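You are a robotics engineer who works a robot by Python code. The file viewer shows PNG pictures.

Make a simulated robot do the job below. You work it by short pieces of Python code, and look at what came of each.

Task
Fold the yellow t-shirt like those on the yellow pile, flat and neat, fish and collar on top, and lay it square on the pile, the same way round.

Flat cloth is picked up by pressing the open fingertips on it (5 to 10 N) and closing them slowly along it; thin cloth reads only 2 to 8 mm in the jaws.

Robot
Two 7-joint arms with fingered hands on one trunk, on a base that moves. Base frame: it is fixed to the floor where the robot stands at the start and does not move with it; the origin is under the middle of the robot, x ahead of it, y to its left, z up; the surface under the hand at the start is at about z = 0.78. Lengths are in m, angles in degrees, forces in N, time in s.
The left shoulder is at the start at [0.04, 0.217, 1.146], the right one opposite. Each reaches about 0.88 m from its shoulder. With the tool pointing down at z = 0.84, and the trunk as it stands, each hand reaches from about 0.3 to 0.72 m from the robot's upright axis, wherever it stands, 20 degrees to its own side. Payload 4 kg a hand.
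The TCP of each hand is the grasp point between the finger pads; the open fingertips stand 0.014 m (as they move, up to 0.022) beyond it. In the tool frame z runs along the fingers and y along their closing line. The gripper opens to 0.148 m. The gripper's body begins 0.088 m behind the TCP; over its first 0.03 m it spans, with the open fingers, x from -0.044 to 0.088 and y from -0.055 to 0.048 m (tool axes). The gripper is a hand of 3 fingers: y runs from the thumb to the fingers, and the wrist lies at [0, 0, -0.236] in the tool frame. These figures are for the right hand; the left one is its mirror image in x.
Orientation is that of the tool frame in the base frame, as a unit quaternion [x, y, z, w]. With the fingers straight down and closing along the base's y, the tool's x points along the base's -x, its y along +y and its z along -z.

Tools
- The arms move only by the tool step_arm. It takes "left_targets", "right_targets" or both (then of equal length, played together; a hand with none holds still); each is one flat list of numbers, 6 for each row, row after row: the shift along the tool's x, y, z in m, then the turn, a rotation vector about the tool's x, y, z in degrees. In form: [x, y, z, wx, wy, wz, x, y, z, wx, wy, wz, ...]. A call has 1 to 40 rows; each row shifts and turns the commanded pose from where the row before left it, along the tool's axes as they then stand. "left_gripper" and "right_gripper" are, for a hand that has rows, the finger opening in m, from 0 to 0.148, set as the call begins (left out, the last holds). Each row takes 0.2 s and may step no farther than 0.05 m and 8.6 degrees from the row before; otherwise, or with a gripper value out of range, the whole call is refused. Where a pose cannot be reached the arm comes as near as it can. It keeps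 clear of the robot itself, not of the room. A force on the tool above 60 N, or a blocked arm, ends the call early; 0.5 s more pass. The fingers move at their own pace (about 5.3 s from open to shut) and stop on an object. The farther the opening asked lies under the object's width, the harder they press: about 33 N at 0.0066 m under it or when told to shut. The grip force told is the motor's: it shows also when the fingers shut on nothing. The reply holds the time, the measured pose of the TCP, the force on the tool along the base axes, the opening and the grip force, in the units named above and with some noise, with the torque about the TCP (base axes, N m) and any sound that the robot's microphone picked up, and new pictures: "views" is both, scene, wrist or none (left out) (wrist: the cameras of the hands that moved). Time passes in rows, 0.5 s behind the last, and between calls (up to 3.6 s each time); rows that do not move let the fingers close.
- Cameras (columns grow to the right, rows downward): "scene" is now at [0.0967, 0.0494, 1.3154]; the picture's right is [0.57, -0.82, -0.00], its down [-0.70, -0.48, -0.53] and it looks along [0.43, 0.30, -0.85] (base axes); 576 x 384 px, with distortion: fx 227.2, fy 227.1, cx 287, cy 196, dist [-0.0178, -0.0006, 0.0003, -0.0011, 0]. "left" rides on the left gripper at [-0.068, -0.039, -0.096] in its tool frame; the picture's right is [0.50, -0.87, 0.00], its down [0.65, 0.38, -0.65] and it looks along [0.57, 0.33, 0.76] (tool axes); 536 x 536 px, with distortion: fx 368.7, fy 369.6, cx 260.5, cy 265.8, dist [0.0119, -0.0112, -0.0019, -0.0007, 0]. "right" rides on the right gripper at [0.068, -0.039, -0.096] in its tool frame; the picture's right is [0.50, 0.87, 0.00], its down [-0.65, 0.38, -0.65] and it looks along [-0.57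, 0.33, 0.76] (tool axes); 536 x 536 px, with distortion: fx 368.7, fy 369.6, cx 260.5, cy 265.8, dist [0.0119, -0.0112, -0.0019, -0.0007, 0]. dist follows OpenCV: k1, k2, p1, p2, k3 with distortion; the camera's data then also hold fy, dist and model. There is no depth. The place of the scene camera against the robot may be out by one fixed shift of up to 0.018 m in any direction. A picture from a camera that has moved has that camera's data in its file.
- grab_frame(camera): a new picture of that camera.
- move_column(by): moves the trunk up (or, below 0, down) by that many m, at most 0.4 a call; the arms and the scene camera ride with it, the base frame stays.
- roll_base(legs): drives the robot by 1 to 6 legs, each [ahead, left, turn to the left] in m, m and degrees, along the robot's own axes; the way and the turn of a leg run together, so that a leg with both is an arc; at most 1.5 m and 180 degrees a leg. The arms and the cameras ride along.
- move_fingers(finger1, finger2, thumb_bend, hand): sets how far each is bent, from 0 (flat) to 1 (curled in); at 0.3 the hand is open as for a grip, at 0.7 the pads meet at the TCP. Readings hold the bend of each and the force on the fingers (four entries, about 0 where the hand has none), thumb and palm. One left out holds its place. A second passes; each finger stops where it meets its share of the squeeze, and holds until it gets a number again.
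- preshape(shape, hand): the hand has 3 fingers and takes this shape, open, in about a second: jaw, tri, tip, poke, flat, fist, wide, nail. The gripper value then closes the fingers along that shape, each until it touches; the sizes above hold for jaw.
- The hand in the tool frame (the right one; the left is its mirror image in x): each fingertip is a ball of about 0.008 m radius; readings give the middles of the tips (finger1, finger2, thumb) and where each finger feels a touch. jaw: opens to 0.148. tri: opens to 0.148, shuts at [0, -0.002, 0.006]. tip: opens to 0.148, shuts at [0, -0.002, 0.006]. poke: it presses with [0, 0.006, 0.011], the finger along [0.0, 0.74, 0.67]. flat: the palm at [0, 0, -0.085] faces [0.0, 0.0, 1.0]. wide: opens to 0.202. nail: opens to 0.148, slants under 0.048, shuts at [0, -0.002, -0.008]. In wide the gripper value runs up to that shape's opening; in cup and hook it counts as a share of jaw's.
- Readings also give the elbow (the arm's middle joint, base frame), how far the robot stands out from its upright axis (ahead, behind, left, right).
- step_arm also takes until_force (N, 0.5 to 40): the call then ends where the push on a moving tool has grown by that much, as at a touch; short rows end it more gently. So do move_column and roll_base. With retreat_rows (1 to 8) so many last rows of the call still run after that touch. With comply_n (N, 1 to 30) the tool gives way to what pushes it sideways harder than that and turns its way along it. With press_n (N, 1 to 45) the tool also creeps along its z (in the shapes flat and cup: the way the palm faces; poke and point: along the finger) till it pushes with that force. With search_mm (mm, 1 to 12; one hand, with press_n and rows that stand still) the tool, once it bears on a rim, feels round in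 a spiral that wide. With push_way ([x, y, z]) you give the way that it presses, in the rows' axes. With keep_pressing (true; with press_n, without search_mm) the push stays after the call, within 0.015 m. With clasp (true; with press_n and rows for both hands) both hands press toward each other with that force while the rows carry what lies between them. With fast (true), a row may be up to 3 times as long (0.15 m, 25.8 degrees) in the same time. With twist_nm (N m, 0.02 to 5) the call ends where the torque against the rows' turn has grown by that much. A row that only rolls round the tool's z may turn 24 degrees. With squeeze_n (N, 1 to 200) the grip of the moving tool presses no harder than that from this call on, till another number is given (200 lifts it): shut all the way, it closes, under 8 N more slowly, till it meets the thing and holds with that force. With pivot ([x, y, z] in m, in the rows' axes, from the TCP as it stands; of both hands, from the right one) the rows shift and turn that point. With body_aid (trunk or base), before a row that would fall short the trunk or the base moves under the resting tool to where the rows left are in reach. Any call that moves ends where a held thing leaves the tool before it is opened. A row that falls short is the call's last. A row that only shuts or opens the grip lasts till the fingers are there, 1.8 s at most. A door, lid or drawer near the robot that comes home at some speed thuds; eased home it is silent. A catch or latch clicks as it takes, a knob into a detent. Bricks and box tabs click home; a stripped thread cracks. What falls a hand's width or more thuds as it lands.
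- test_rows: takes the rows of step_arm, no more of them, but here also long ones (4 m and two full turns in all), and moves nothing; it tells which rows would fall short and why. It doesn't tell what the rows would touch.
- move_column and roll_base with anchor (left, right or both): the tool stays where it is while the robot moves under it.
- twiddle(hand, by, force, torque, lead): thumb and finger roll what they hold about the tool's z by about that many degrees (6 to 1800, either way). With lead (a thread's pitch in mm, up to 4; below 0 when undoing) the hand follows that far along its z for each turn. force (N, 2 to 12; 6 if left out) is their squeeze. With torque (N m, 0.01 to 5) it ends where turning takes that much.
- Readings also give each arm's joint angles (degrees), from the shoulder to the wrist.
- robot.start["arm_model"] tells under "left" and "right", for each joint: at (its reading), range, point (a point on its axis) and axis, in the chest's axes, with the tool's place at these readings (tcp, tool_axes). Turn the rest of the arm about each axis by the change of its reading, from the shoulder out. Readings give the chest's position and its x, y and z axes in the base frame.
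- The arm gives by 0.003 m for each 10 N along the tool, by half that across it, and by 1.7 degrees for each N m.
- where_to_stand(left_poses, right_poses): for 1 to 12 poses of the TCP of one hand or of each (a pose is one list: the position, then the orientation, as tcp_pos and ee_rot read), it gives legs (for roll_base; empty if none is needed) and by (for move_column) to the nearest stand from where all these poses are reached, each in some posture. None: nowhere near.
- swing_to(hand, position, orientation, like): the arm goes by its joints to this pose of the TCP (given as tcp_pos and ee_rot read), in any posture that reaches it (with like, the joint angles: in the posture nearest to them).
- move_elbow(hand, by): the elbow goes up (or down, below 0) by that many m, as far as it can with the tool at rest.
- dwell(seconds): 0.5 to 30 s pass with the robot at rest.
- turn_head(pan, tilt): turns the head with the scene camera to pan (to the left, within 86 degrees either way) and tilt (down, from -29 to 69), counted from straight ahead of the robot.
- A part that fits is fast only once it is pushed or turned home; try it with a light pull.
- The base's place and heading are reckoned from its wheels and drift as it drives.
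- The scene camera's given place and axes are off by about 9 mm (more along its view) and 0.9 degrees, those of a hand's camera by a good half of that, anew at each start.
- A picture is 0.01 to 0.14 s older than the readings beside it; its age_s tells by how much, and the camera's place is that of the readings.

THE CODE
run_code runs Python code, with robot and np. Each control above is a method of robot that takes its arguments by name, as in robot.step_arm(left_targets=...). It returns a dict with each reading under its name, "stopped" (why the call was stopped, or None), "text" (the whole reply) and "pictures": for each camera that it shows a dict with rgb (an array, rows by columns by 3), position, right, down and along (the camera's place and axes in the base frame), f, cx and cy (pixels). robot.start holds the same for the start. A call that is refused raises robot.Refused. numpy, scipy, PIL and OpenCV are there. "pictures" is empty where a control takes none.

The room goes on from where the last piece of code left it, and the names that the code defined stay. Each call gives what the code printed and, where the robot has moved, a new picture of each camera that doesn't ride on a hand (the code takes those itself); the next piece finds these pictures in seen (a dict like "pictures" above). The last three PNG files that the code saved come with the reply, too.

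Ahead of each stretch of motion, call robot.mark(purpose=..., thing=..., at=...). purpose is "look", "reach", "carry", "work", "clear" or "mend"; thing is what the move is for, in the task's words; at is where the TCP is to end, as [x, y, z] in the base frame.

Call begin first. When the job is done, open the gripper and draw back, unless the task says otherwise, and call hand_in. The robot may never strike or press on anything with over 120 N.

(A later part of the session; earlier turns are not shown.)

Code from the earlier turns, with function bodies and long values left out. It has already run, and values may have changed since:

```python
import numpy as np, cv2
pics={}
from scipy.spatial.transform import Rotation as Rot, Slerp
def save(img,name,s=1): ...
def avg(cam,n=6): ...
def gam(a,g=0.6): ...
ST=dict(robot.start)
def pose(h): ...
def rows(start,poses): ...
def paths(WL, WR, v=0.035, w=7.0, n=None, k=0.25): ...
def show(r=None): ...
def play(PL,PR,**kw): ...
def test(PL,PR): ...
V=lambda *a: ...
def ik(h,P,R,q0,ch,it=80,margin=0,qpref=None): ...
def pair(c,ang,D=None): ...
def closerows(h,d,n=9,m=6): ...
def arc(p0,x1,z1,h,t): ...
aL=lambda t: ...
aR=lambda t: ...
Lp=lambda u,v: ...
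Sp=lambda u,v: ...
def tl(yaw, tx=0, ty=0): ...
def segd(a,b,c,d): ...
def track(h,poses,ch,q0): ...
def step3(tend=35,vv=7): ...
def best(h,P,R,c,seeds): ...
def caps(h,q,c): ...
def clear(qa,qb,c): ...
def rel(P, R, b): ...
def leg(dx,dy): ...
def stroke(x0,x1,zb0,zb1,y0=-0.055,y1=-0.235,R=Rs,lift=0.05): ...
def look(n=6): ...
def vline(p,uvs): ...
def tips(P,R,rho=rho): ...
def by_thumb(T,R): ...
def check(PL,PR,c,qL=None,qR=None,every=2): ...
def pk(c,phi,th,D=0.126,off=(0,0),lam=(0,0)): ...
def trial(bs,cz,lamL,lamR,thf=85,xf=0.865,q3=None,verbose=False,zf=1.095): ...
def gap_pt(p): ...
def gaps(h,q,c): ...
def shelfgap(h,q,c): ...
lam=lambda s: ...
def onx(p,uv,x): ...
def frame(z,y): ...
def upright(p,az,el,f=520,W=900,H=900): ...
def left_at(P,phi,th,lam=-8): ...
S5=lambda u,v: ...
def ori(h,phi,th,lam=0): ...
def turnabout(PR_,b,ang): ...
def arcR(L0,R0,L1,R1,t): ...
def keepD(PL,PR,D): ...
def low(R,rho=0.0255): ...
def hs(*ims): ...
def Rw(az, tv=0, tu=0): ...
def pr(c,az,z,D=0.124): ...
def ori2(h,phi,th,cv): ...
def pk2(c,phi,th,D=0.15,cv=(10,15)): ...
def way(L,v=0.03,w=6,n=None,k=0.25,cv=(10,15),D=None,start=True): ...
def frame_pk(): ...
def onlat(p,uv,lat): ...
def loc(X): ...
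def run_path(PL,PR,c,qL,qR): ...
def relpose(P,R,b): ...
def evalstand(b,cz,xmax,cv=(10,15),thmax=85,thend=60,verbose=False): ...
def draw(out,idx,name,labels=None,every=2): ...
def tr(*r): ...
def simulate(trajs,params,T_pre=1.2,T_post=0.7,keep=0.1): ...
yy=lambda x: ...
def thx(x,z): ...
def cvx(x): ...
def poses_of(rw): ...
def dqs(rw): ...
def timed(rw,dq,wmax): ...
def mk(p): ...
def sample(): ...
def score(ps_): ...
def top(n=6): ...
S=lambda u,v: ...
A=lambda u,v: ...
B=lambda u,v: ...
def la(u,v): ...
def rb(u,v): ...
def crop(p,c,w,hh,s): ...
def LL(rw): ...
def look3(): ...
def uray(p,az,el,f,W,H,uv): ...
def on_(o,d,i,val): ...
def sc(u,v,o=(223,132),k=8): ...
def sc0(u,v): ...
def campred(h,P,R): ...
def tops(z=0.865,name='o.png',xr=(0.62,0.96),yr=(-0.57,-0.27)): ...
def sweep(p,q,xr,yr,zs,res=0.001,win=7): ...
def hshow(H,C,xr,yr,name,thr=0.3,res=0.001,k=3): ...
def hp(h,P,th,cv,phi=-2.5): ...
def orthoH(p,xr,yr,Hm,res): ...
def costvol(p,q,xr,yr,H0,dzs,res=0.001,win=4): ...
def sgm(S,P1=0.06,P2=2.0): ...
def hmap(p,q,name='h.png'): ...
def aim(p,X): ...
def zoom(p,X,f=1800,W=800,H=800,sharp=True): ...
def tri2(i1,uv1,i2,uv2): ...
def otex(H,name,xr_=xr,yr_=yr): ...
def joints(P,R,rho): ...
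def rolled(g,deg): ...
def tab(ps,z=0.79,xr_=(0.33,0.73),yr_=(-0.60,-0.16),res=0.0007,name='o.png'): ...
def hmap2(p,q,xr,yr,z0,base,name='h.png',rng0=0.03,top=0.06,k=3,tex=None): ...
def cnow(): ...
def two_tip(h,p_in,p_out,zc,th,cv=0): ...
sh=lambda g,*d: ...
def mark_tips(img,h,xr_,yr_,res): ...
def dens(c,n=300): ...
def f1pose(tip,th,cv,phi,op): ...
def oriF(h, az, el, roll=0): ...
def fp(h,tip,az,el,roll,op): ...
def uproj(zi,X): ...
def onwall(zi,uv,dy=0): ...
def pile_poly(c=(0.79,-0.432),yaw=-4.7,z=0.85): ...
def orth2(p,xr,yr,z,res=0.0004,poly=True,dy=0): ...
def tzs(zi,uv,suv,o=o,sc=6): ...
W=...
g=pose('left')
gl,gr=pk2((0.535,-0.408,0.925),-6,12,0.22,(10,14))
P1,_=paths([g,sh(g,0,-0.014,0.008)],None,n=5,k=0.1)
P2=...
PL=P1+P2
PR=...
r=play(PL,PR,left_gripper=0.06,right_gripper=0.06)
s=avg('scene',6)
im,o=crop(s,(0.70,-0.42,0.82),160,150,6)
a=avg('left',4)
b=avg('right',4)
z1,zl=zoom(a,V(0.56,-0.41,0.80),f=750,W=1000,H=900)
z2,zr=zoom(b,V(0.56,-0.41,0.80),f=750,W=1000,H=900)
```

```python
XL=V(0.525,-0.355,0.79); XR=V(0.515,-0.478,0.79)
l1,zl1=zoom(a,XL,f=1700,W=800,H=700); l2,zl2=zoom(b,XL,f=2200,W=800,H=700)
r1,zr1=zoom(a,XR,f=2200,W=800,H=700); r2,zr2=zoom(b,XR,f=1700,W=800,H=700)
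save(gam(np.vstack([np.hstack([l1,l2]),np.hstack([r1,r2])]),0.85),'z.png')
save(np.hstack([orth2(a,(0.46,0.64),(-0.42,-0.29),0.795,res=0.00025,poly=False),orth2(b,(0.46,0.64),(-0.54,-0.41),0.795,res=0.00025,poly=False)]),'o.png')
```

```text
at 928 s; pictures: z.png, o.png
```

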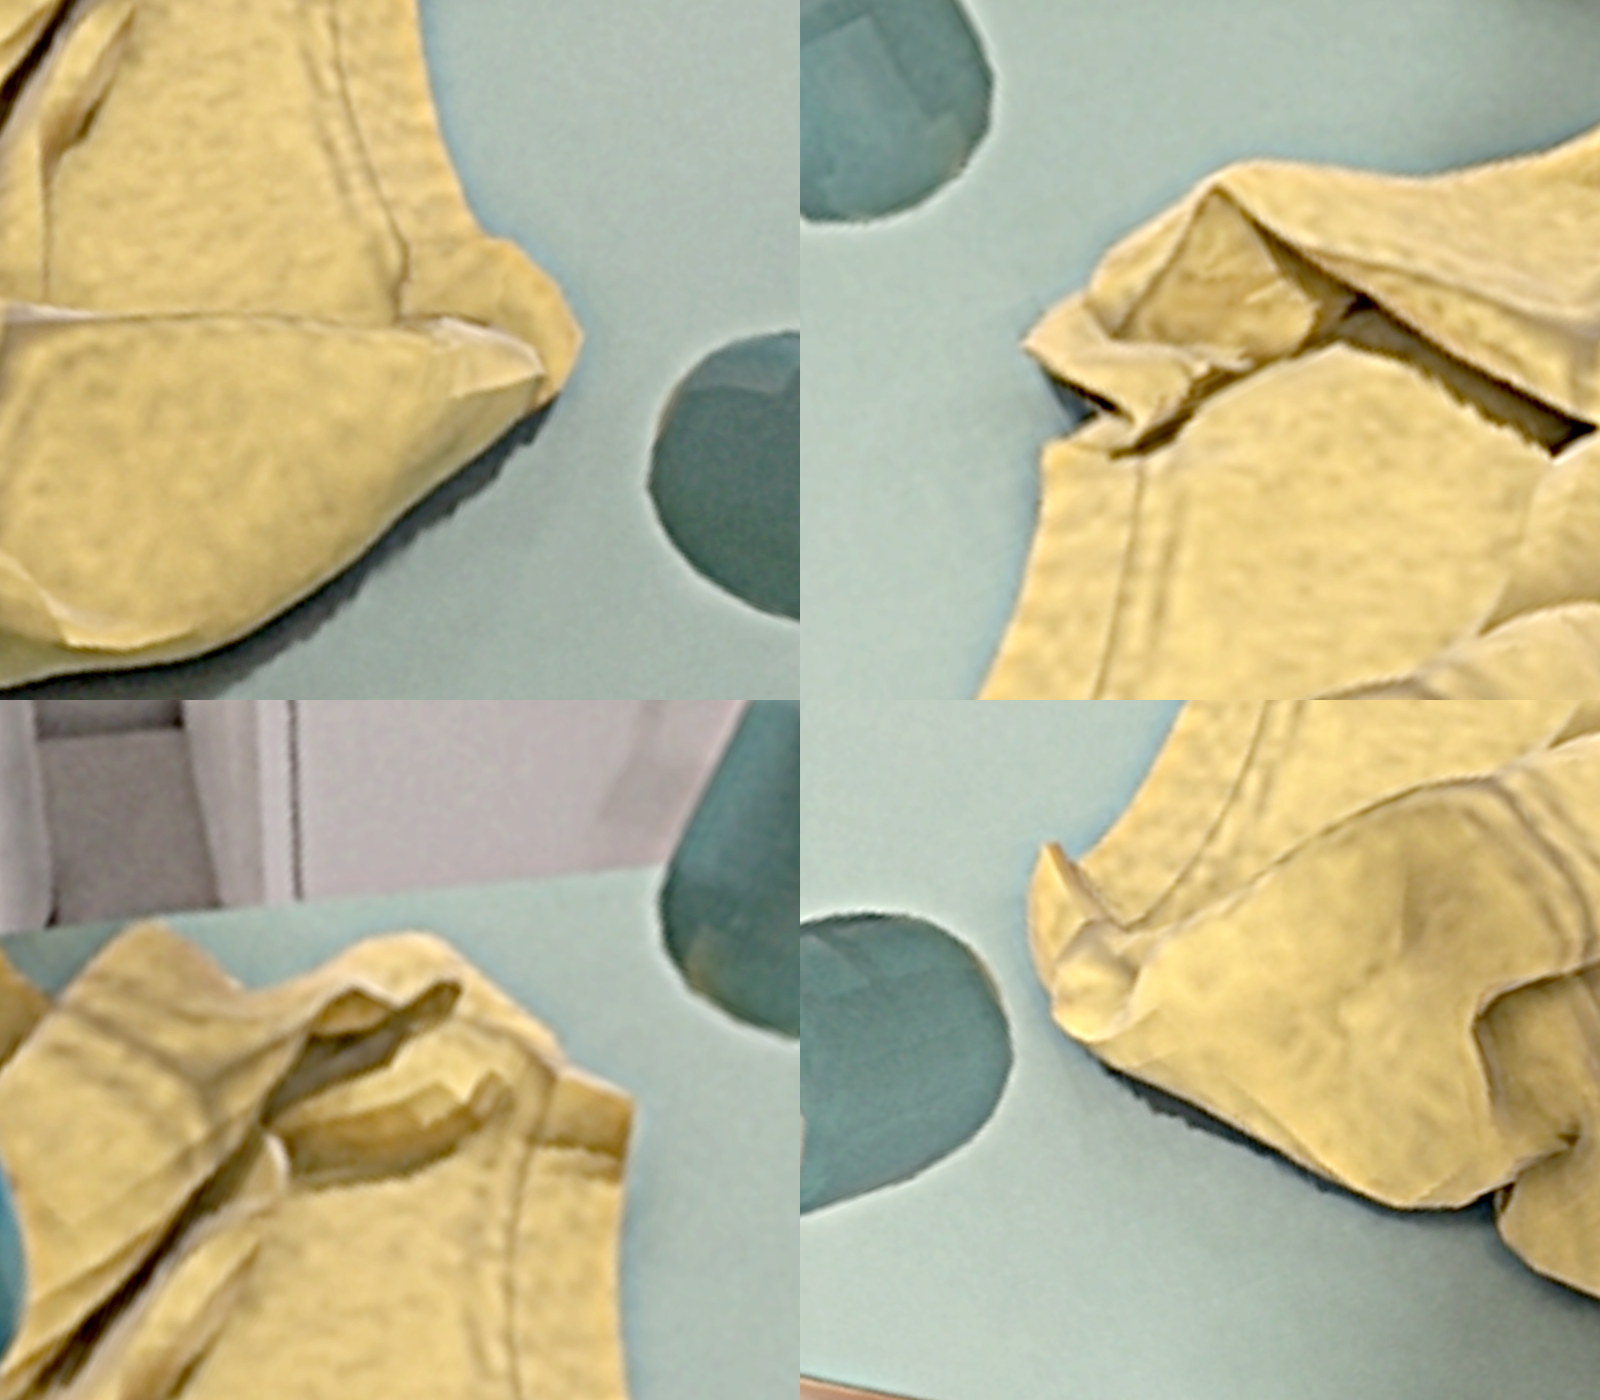

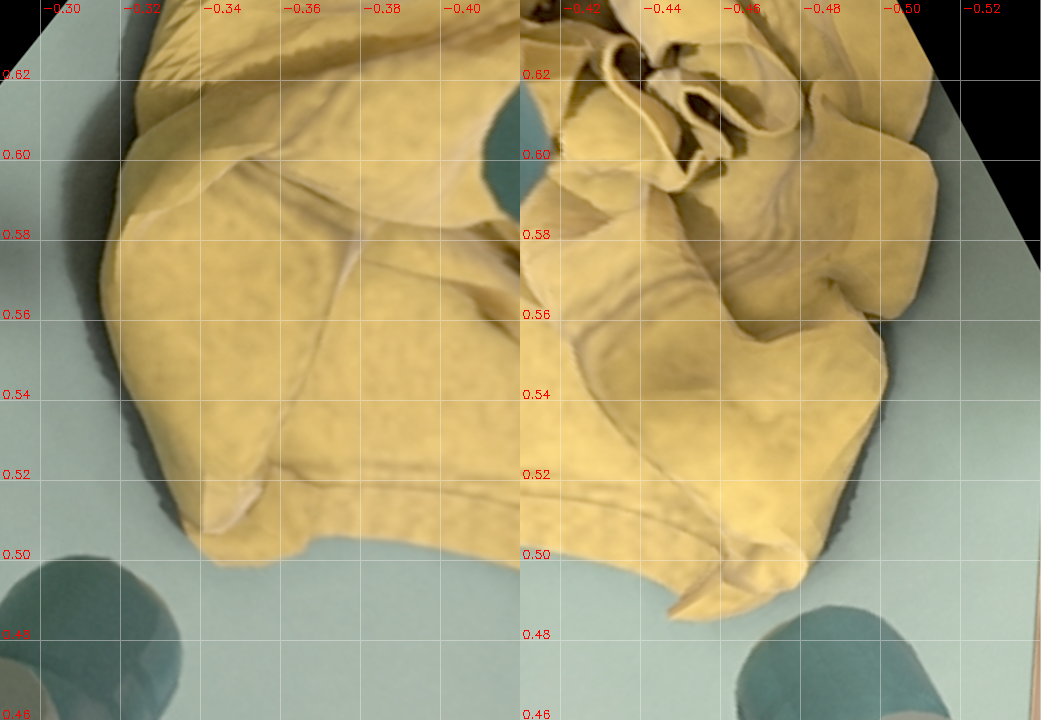

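```python
print('L neck',tri2(zl1,(505,240),zl2,(225,345)))
print('L corner',tri2(zl1,(540,375),zl2,(420,185)),tri2(zl1,(440,325),zl2,(420,185)))
c2=dens(np.array([(420,185),(470,225),(540,265),(650,295),(790,335)],float))
for uv in [(520,350),(470,325),(400,325),(300,315),(200,317),(100,315),(20,318)]:
    res=[tri2(zl1,uv,zl2,u) for u in c2]; k=int(np.argmin([r[1] for r in res])); print('L edge',uv,c2[k].round(),res[k])
print('R neck',tri2(zr1,(632,400),zr2,(250,145)))
print('R armhole',tri2(zr1,(205,385),zr2,(690,80)))
c1=dens(np.array([(560,365),(500,320),(455,285),(430,283),(390,300),(350,290),(300,335),(250,360),(205,385)],float))
for uv in [(300,222),(360,228),(420,205),(480,165),(540,125),(620,88)]:
    res=[tri2(zr1,u,zr2,uv) for u in c1]; k=int(np.argmin([r[1] for r in res])); print('R edge',uv,c1[k].round(),res[k])
for nm,zi,uvs in [('Lfold',zl1,[(545,400),(400,515),(250,630),(100,672)]),('Rfold',zr2,[(260,320),(320,372),(480,450),(600,505)])]:
    for uv in uvs:
        o_,d=uray(*zi,uv); print(nm,uv,(o_+d*(0.788-o_[2])/d[2]).round(3))
```

```text
L neck (array([ 0.5016, -0.3643,  0.7975]), 0.004)
L corner (array([ 0.5197, -0.3334,  0.8077]), 0.0157) (array([ 0.5255, -0.3432,  0.8129]), 0.0042)
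L edge (520, 350) [420. 185.] (array([ 0.5206, -0.337 ,  0.81  ]), 0.0141)
L edge (470, 325) [420. 185.] (array([ 0.5235, -0.3419,  0.8126]), 0.0083)
L edge (400, 325) [427. 191.] (array([ 0.5287, -0.3452,  0.8128]), 0.0)
L edge (300, 315) [509. 248.] (array([ 0.5409, -0.354 ,  0.8095]), 0.0)
L edge (200, 317) [604. 282.] (array([ 0.5546, -0.3598,  0.808 ]), 0.0)
L edge (100, 315) [702. 310.] (array([ 0.5683, -0.3653,  0.8079]), 0.0)
L edge (20, 318) [782. 333.] (array([ 0.5794, -0.3693,  0.8074]), 0.0)
R neck (array([ 0.4867, -0.4495,  0.7981]), 0.0009)
R armhole (array([ 0.5511, -0.444 ,  0.8187]), 0.0018)
R edge (300, 222) [532. 344.] (array([ 0.4977, -0.4638,  0.7996]), 0.0)
R edge (360, 228) [459. 288.] (array([ 0.5079, -0.4693,  0.808 ]), 0.0)
R edge (420, 205) [411. 291.] (array([ 0.5161, -0.4663,  0.8112]), 0.0)
R edge (480, 165) [366. 294.] (array([ 0.5239, -0.4616,  0.8159]), 0.0)
R edge (540, 125) [323. 315.] (array([ 0.5316, -0.4553,  0.8185]), 0.0)
R edge (620, 88) [259. 356.] (array([ 0.5421, -0.4476,  0.8193]), 0.0001)
Lfold (545, 400) [ 0.507 -0.34   0.788]
Lfold (400, 515) [ 0.535 -0.329  0.788]
Lfold (250, 630) [ 0.562 -0.319  0.788]
Lfold (100, 672) [ 0.583 -0.32   0.788]
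Rfold (260, 320) [ 0.493 -0.475  0.788]
Rfold (320, 372) [ 0.504 -0.482  0.788]
Rfold (480, 450) [ 0.529 -0.492  0.788]
Rfold (600, 505) [ 0.547 -0.498  0.788]
at 928 s; pictures: none, as the robot has not moved
```

```python
def tt(h,mid,az,el,op,roll=-60):
    R=oriF(h,az,el,roll); t=tips(V(0,0,0),R,0.008+op/2)
    return (V(*mid)-(t[0]+t[1])/2,R)
for azl,azr,el in [(-14,6,34),(-18,10,38),(-14,6,45)]:
    gl=tt('left',(0.536,-0.336,0.797),azl,el,0.03); gr=tt('right',(0.519,-0.481,0.798),azr,el,0.03)
    print(azl,azr,el,tips(*gl,0.023).round(3).tolist(),tips(*gr,0.023).round(3).tolist())
    PL,PR=paths([pose('left'),gl],[pose('right'),gr],v=0.02,w=6)
    test(PL,PR); qL,qR=check(PL,PR,cnow(),None,None,20)
    print(np.round(joints('left',qL,cnow()),3) if False else '')
```

```text
-14 6 34 [[0.531, -0.355, 0.797], [0.541, -0.317, 0.797], [0.555, -0.341, 0.826]] [[0.521, -0.501, 0.798], [0.517, -0.461, 0.798], [0.538, -0.479, 0.827]]
right hand would fall short: row 7, 8, 9, 10 (row 7: joint 5 at its end (1 is at the shoulder); short by 0.006 m and 2.0 degrees; another posture of the arm reaches the last pose; with body_aid the robot looks for a place from which the rows are in reach)
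0 [ 0.534 -0.408  0.92 ] e 0.000 0.000 shelf 0.107 0.122 arm 0.125 [ 115   23 -112  101  120  -72  -87] [  96   45  -85  107 -118   95   33]
9 [ 0.529 -0.409  0.81 ] e 0.000 0.126 shelf 0.193 0.264 arm 0.132 [  99    9 -128  124   53  -99  -21] [ 123   38 -145  130 -162   61   95]

-18 10 38 [[0.53, -0.355, 0.797], [0.542, -0.317, 0.797], [0.556, -0.343, 0.824]] [[0.522, -0.501, 0.798], [0.516, -0.461, 0.798], [0.54, -0.477, 0.825]]
right hand would fall short: row 7, 8, 9 (row 7: joint 5 at its end (1 is at the shoulder); short by 0.008 m and 3.0 degrees; another posture of the arm reaches the last pose; with body_aid the robot looks for a place from which the rows are in reach)
0 [ 0.534 -0.408  0.919] e 0.000 0.000 shelf 0.108 0.122 arm 0.125 [ 115   23 -112  101  120  -72  -88] [  96   45  -85  107 -118   94   33]
8 [ 0.53  -0.409  0.81 ] e 0.000 0.076 shelf 0.196 0.273 arm 0.102 [  99   14 -125  123   52  -90  -33] [ 107   46 -127  128 -162   62   75]

-14 6 45 [[0.531, -0.355, 0.797], [0.541, -0.317, 0.797], [0.56, -0.342, 0.821]] [[0.521, -0.501, 0.798], [0.517, -0.461, 0.798], [0.543, -0.478, 0.822]]
right hand would fall short: row 7, 8 (row 7: joint 5 at its end (1 is at the shoulder); short by 0.006 m and 2.0 degrees; another posture of the arm reaches the last pose; with body_aid the robot looks for a place from which the rows are in reach)
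0 [ 0.534 -0.408  0.917] e 0.000 0.000 shelf 0.108 0.123 arm 0.124 [ 115   23 -112  101  120  -72  -87] [  96   45  -85  107 -118   95   33]
7 [ 0.531 -0.409  0.81 ] e 0.000 0.047 shelf 0.186 0.242 arm 0.071 [ 104   11 -125  120   62  -83  -36] [ 117   29 -143  127 -162   61   98]

at 928 s; pictures: scene
```

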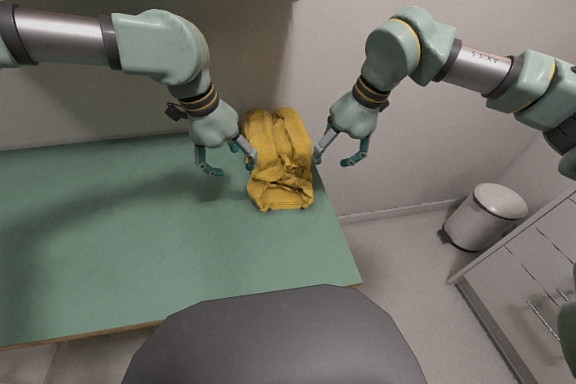

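```python
for az in (6,15,25,35):
    for el in (38,48,56,64):
        gr=tt('right',(0.519,-0.481,0.798),az,el,0.03)
        _,PR=paths(None,[pose('right'),gr],v=0.02,w=6)
        q=ST['right_joint angles']
        for p in PR: q,e,_=ik('right',*p,q,cnow(),margin=2)
        t=robot.test_rows(right_targets=rows(pose('right'),PR))['text']
        print(az,el,'e %.3f'%e,q.round(),'OK' if 'every row' in t else t[:70])
```

```text
6 38 e 0.082 [  98.   46. -113.  128. -162.   78.   67.] right hand would fall short: row 7, 8, 9 (row 7: joint 5 at its end (1
6 48 e 0.011 [ 108.   33. -130.  126. -162.   69.   86.] right hand would fall short: row 8 (row 8: joint 5 at its end (1 is at
6 56 e 0.000 [  86.   40.  -98.  123. -158.   89.   53.] OK
6 64 e 0.000 [  88.   38.  -97.  117. -146.   89.   46.] OK
15 38 e 0.049 [  70.   54.  -82.  127. -162.   73.   42.] right hand would fall short: row 7, 8, 9 (row 7: joint 5 at its end (1
15 48 e 0.004 [  96.   43. -114.  127. -162.   69.   65.] OK
15 56 e 0.000 [  84.   43.  -95.  122. -153.   82.   44.] OK
15 64 e 0.000 [  87.   40.  -95.  116. -142.   84.   37.] OK
25 38 e 0.013 [  53.   51.  -64.  127. -162.   69.   25.] right hand would fall short: row 9, 10 (row 9: joint 5 at its end (1 i
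25 48 e 0.000 [  78.   49.  -92.  125. -156.   69.   38.] OK
25 56 e 0.000 [  82.   46.  -93.  121. -146.   74.   32.] OK
25 64 e 0.000 [  86.   42.  -94.  115. -137.   79.   25.] OK
35 38 e 0.000 [  69.   56.  -86.  125. -155.   50.   32.] OK
35 48 e 0.000 [  76.   52.  -89.  122. -144.   60.   23.] OK
35 56 e 0.000 [  81.   48.  -90.  118. -137.   68.   18.] OK
35 64 e 0.000 [  85.   43.  -92.  113. -131.   75.   12.] OK
at 928 s; pictures: scene
```

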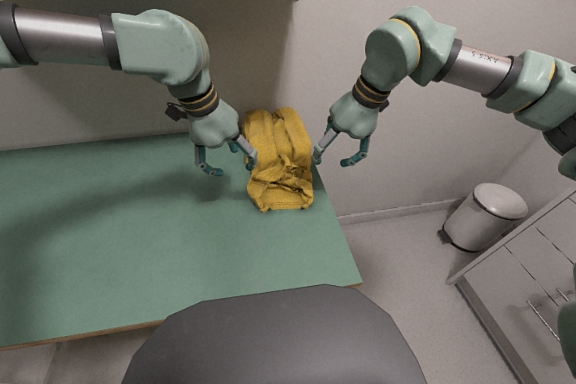

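```python
op=0.036
gl=tt('left',(0.535,-0.340,0.7950),-25,50,op,-38); gr=tt('right',(0.517,-0.478,0.7960),25,50,op,-38)
print(gl[0].round(3),tips(*gl,0.026).round(3).tolist()); print(gr[0].round(3),tips(*gr,0.026).round(3).tolist())
def pre(g,d,dz=0): return (g[0]-d*g[1].apply([0,0,1])+V(0,0,dz),g[1])
PL,PR=paths([pose('left'),pre(gl,0.035,0.012),gl],[pose('right'),pre(gr,0.035,0.012),gr],v=0.014,w=5)
print(len(PL)); test(PL,PR); check(PL,PR,cnow(),None,None,3);
```

```text
[ 0.542 -0.338  0.807] [[0.532, -0.362, 0.8], [0.538, -0.318, 0.79], [0.566, -0.338, 0.818]]
[ 0.524 -0.48   0.808] [[0.52, -0.5, 0.791], [0.514, -0.456, 0.801], [0.548, -0.48, 0.819]]
12
every row is in reach
0 [ 0.531 -0.408  0.921] e 0.000 0.000 shelf 0.107 0.121 arm 0.126 [ 115   23 -112  101  121  -72  -87] [  96   45  -84  107 -117   95   33]
3 [ 0.517 -0.408  0.89 ] e 0.000 0.000 shelf 0.172 0.183 arm 0.104 [ 115   23 -116  114   97  -64  -67] [  90   49  -84  119 -127   86   43]
6 [ 0.513 -0.409  0.854] e 0.000 0.000 shelf 0.191 0.250 arm 0.083 [ 109   20 -119  123   70  -71  -39] [  82   52  -86  128 -146   78   53]
9 [ 0.524 -0.409  0.82 ] e 0.000 0.000 shelf 0.194 0.268 arm 0.065 [ 103   18 -120  121   62  -73  -36] [  77   50  -87  126 -153   74   55]
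11 [ 0.533 -0.409  0.808] e 0.000 0.000 shelf 0.196 0.267 arm 0.060 [ 101   18 -121  118   61  -71  -37] [  76   49  -88  124 -154   72   55]
at 928 s; pictures: scene
```

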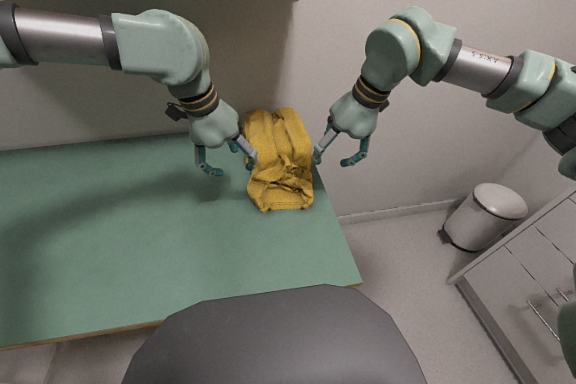

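```python
PL,PR=paths([pose('left'),sh(gl,-0.008,-0.002,0.036),gl],[pose('right'),sh(gr,-0.008,0.003,0.036),gr],v=0.012,w=5)
test(PL,PR)
robot.mark(purpose='reach',thing='shoulders of the yellow t-shirt',at=[0.533,-0.409,0.808])
r=play(PL,PR,left_gripper=op,right_gripper=op); show(r)
a=avg('left',3); b=avg('right',3)
z1,zl=zoom(a,V(0.535,-0.345,0.80),f=800,W=900,H=800); z2,zr=zoom(b,V(0.52,-0.475,0.80),f=800,W=900,H=800); save(gam(np.hstack([z1,z2]),0.85),'z.png')
s=avg('scene',6); im,o2=crop(s,(0.53,-0.41,0.80),110,80,9); save(im,'s.png')
pics['k27']=(s,a,b)
```

```text
every row is in reach
stopped: None t 932.4
left [0.5422, -0.3379, 0.8072] z-axis [ 0.59 -0.27 -0.76] F [-0.6, -1.4, 1.8] open 0.0348 grip 0.1 q [102.2, 17.6, -121.2, 119.0, 60.8, -72.4, -35.0] elb [0.43, -0.032, 1.128]
right [0.5243, -0.4801, 0.8085] z-axis [ 0.58  0.27 -0.77] F [0.1, -0.1, 0.6] open 0.0357 grip 0.1 q [76.3, 48.9, -88.0, 125.0, -154.3, 73.1, 56.0] elb [0.264, -0.795, 1.006]
base [0.0134, -0.2952, -5.3] chest [0.0172, -0.2992, 1.0668]
   left joints allow a turn about the tool's z of : [160.0, -260.0]
   right joints allow a turn about the tool's z of : [140.0, -280.0]
at 932 s; pictures: scene, z.png, s.png
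```

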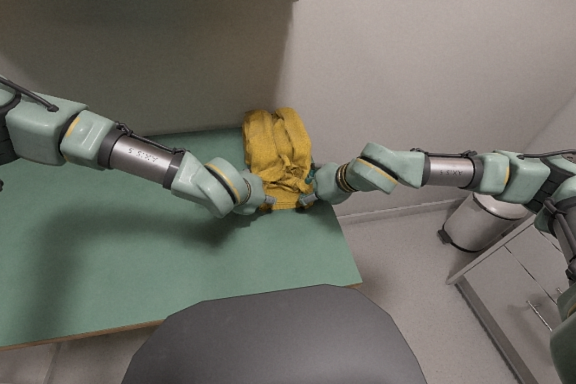

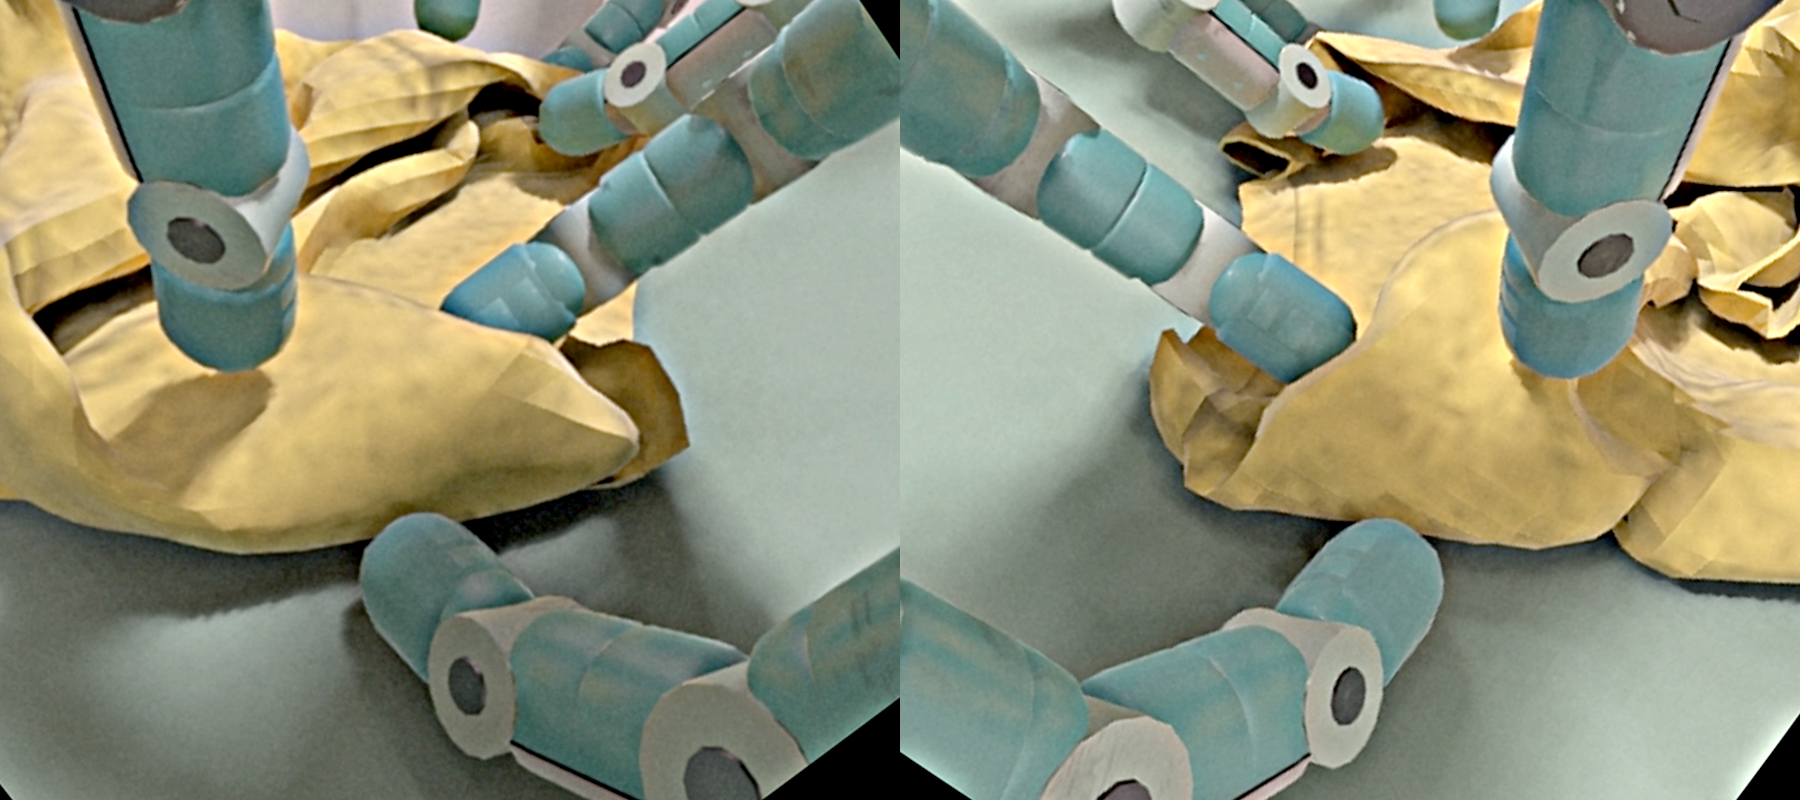

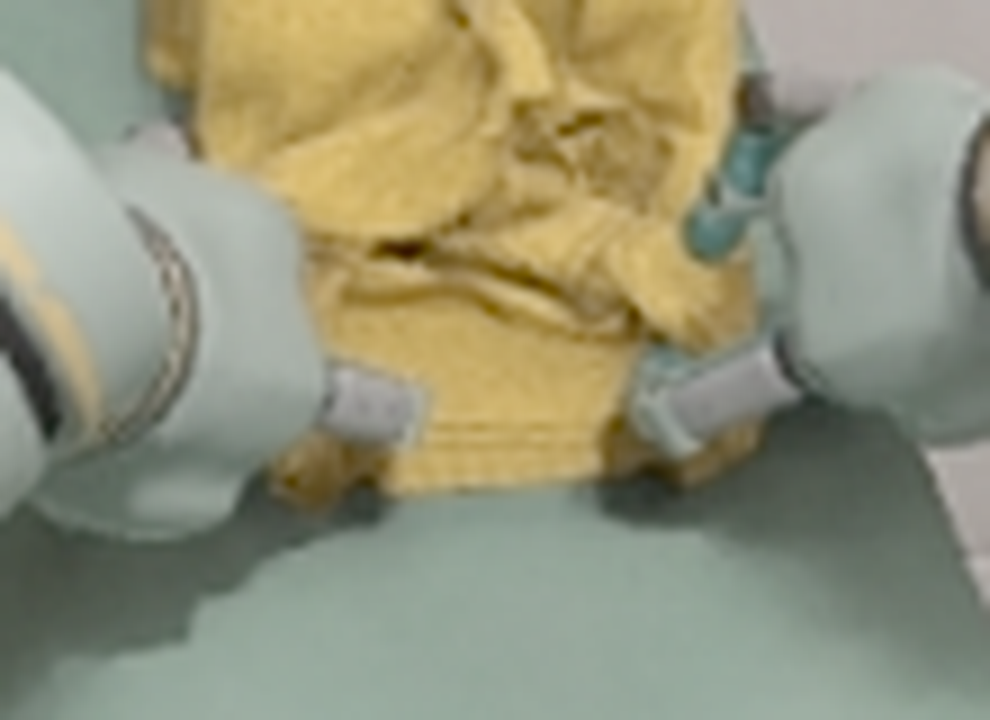

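```python
gl=pose('left'); gr=pose('right')
n=7
PL=[sh(gl,*(V(-0.005,0.003,-0.004)*min(1,(i+1)/n))) for i in range(n+3)]
PR=[sh(gr,*(V(-0.001,-0.004,-0.004)*min(1,(i+1)/n))) for i in range(n+3)]
r=play(PL,PR,left_gripper=0.0,right_gripper=0.0,squeeze_n=16)
print(ST['left_fingertips'],ST['left_finger_force']);print(ST['right_fingertips'],ST['right_finger_force'])
a=avg('left',1); b=avg('right',1)
z1,zl=zoom(a,V(0.535,-0.345,0.80),f=800,W=900,H=800); z2,zr=zoom(b,V(0.52,-0.475,0.80),f=800,W=900,H=800); save(gam(np.hstack([z1,z2]),0.85),'y.png')
gl=pose('left'); gr=pose('right')
PL,PR=paths([gl,sh(gl,0.002,0.008,0.045)],[gr,sh(gr,0.004,-0.006,0.045)],v=0.009)
robot.mark(purpose='work',thing='top half of the yellow t-shirt',at=[0.533,-0.409,0.85])
r=play(PL,PR); show(r)
print(ST['left_fingertips'],ST['left_finger_force']);print(ST['right_fingertips'],ST['right_finger_force'])
a=avg('left',1); b=avg('right',1)
z1,zl=zoom(a,V(0.54,-0.36,0.83),f=600,W=900,H=800); z2,zr=zoom(b,V(0.53,-0.46,0.83),f=600,W=900,H=800); save(gam(np.hstack([z1,z2]),0.85),'z.png')
s=avg('scene',6); im,o2=crop(s,(0.56,-0.41,0.83),130,110,8); save(im,'s.png')
```

```text
[[-0.0075, 0.0047, 0.0079], [0.0072, 0.0052, 0.0064], [-0.0001, -0.0089, 0.007]] 15.8
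[[0.0074, 0.0047, 0.0085], [-0.0084, 0.0052, 0.0082], [0.0002, -0.0076, 0.0071]] 15.8
stopped: None t 936.6
left [0.5395, -0.3266, 0.8481] z-axis [ 0.59 -0.27 -0.76] F [-0.4, -1.8, 0.9] open 0.0 grip 16.4 q [108.2, 20.0, -120.1, 122.2, 66.2, -71.5, -37.3] elb [0.419, -0.017, 1.163]
right [0.5277, -0.4901, 0.8487] z-axis [ 0.58  0.27 -0.77] F [0.5, -0.3, 0.2] open 0.0 grip 16.2 q [82.0, 50.6, -86.9, 125.4, -147.3, 74.4, 53.0] elb [0.261, -0.802, 1.033]
base [0.0134, -0.2952, -5.3] chest [0.0172, -0.2991, 1.0663]
   left joints allow a turn about the tool's z of : [160.0, -220.0]
   right joints allow a turn about the tool's z of : [150.0, -280.0]
[[-0.0075, 0.0047, 0.0079], [0.0072, 0.0052, 0.0064], [-0.0001, -0.0089, 0.007]] 16.4
[[0.0074, 0.0047, 0.0085], [-0.0084, 0.0052, 0.0082], [0.0002, -0.0076, 0.0071]] 16.2
at 939 s; pictures: scene, y.png, z.png, s.png
```

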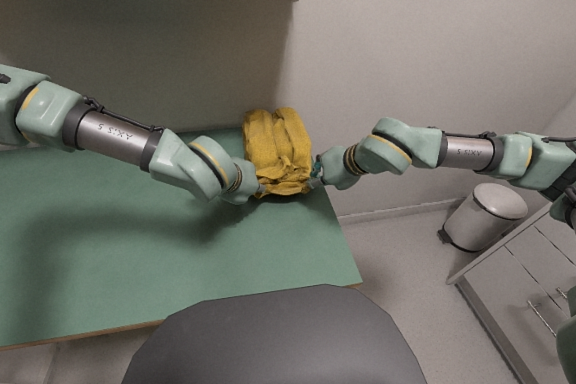

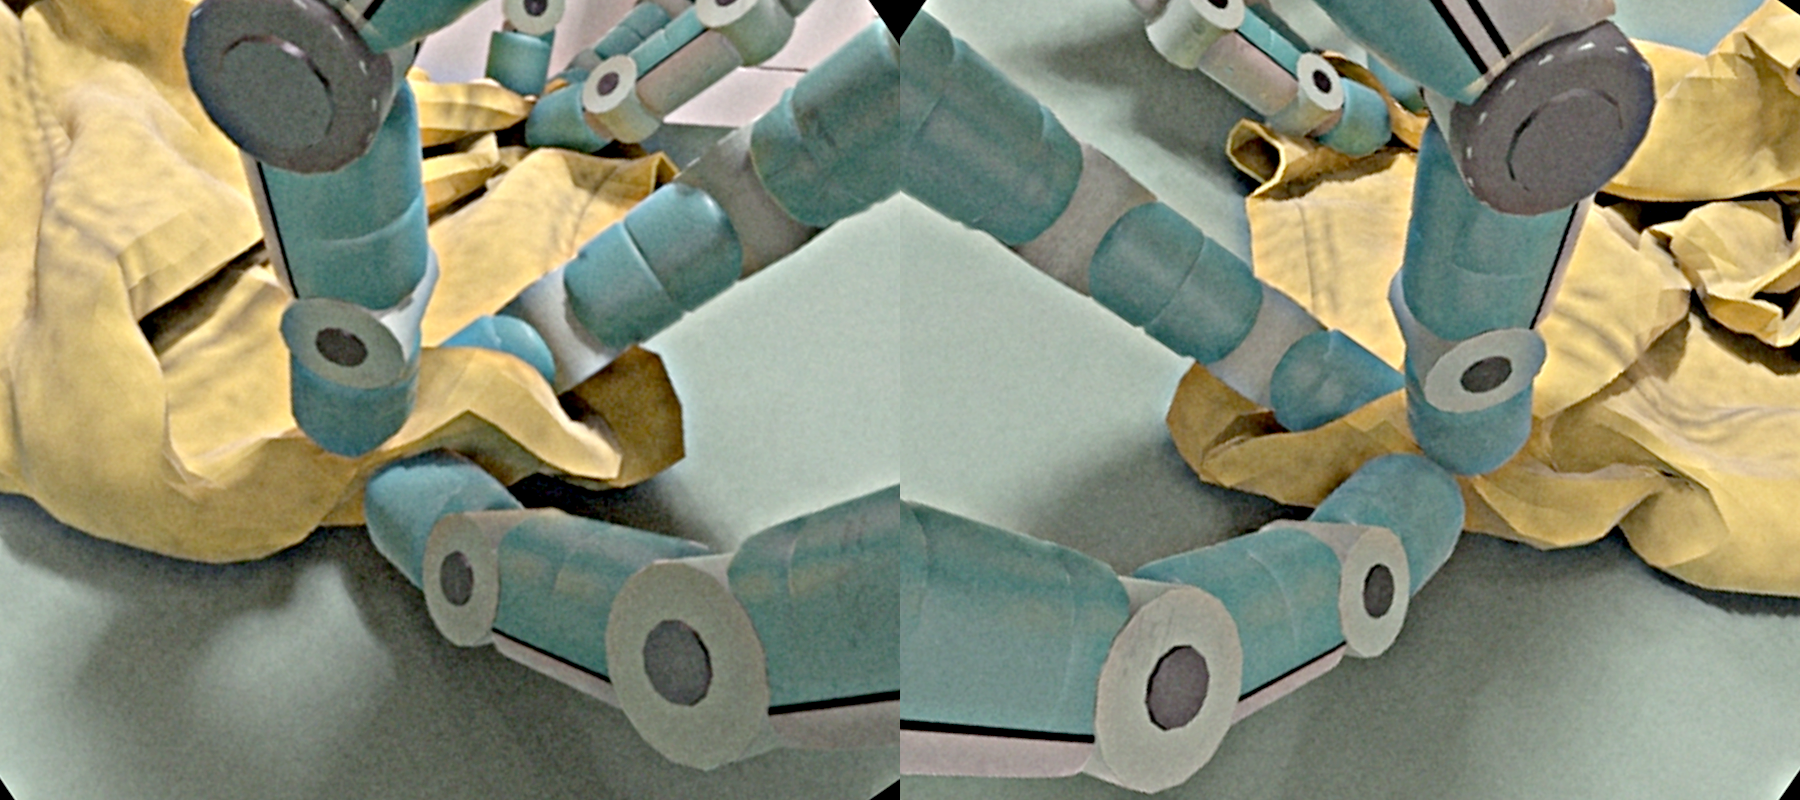

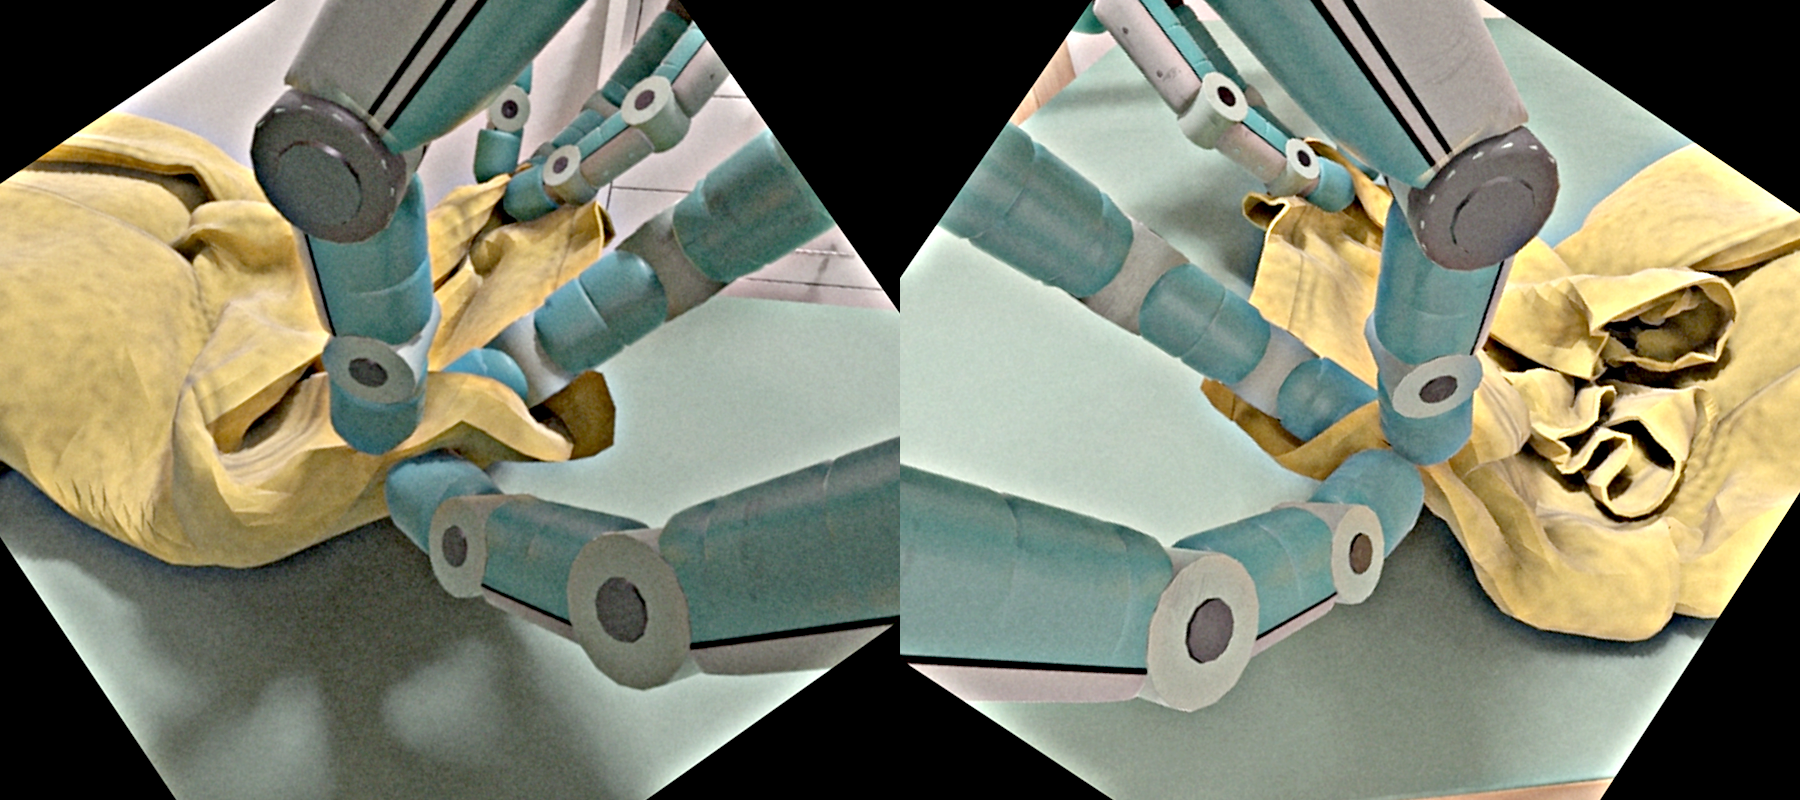

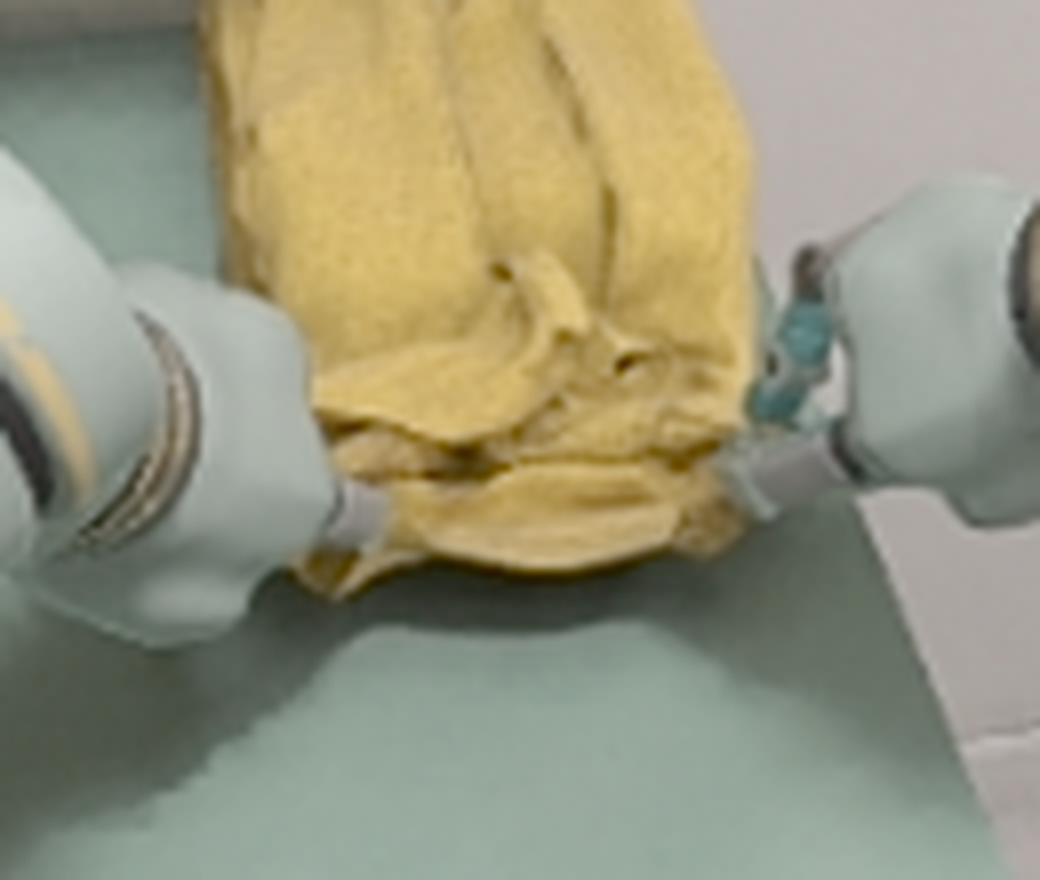

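```python
def pair(x,z,D,el,azl,azr,roll,dx=0.012,y=None):
    y=-0.432-np.tan(np.radians(4.7))*(x-0.79) if y is None else y
    return (V(x+dx/2,y+D/2,z),oriF('left',azl,el,roll)),(V(x-dx/2,y-D/2,z),oriF('right',azr,el,roll))
W=[pair(0.545,0.91,0.172,48,-26,24,-40),pair(0.585,0.985,0.178,44,-26,22,-44)]
PL,PR=paths([pose('left')]+[w[0] for w in W],[pose('right')]+[w[1] for w in W],v=0.014,w=5)
print(len(PL)); test(PL,PR); check(PL,PR,cnow(),None,None,4)
robot.mark(purpose='work',thing='top half of the yellow t-shirt',at=[0.585,-0.415,0.985])
r=play(PL,PR); show(r)
print(ST['left_fingertips'],ST['left_finger_force']);print(ST['right_fingertips'],ST['right_finger_force'])
a=avg('left',2); b=avg('right',2)
z1,zl=zoom(a,V(0.61,-0.40,0.92),f=420,W=900,H=900); z2,zr=zoom(b,V(0.60,-0.43,0.92),f=420,W=900,H=900); save(gam(np.hstack([z1,z2]),0.85),'z.png')
s=avg('scene',6); im,o2=crop(s,(0.60,-0.41,0.90),140,130,7); save(im,'s.png')
pics['k28']=(s,a,b)
```

```text
13
every row is in reach
0 [ 0.534 -0.409  0.854] e 0.000 0.000 shelf 0.189 0.239 arm 0.082 [ 108   20 -120  121   66  -70  -39] [  82   50  -87  124 -146   74   52]
4 [ 0.543 -0.411  0.901] e 0.000 0.000 shelf 0.183 0.212 arm 0.089 [ 114   22 -118  121   71  -67  -46] [  88   51  -85  124 -141   76   49]
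8 [ 0.563 -0.414  0.952] e 0.000 0.000 shelf 0.182 0.180 arm 0.095 [ 119   23 -117  118   76  -64  -56] [  93   50  -83  120 -136   77   44]
12 [ 0.585 -0.415  0.985] e 0.000 0.000 shelf 0.147 0.148 arm 0.098 [ 122   24 -116  113   80  -61  -64] [  96   49  -82  115 -134   77   39]
stopped: None t 945.4
left [0.591, -0.3259, 0.9847] z-axis [ 0.65 -0.32 -0.69] F [-0.9, -2.1, 0.9] open 0.0 grip 15.8 q [122.2, 24.1, -115.6, 114.3, 80.0, -62.0, -63.0] elb [0.38, 0.011, 1.238]
right [0.5787, -0.5042, 0.9859] z-axis [ 0.67  0.27 -0.69] F [1.1, 0.4, -0.1] open 0.0 grip 16.4 q [96.7, 49.2, -81.9, 116.6, -133.7, 77.4, 40.0] elb [0.267, -0.796, 1.1]
base [0.0134, -0.2952, -5.3] chest [0.0173, -0.2991, 1.0643]
   left joints allow a turn about the tool's z of : [120.0, -240.0]
   right joints allow a turn about the tool's z of : [160.0, -250.0]
[[-0.0079, 0.0055, 0.0082], [0.0072, 0.0052, 0.0064], [-0.0001, -0.0089, 0.007]] 15.8
[[0.0077, 0.0052, 0.0077], [-0.0084, 0.0052, 0.0082], [0.0002, -0.0076, 0.0071]] 16.4
at 946 s; pictures: scene, z.png, s.png
```

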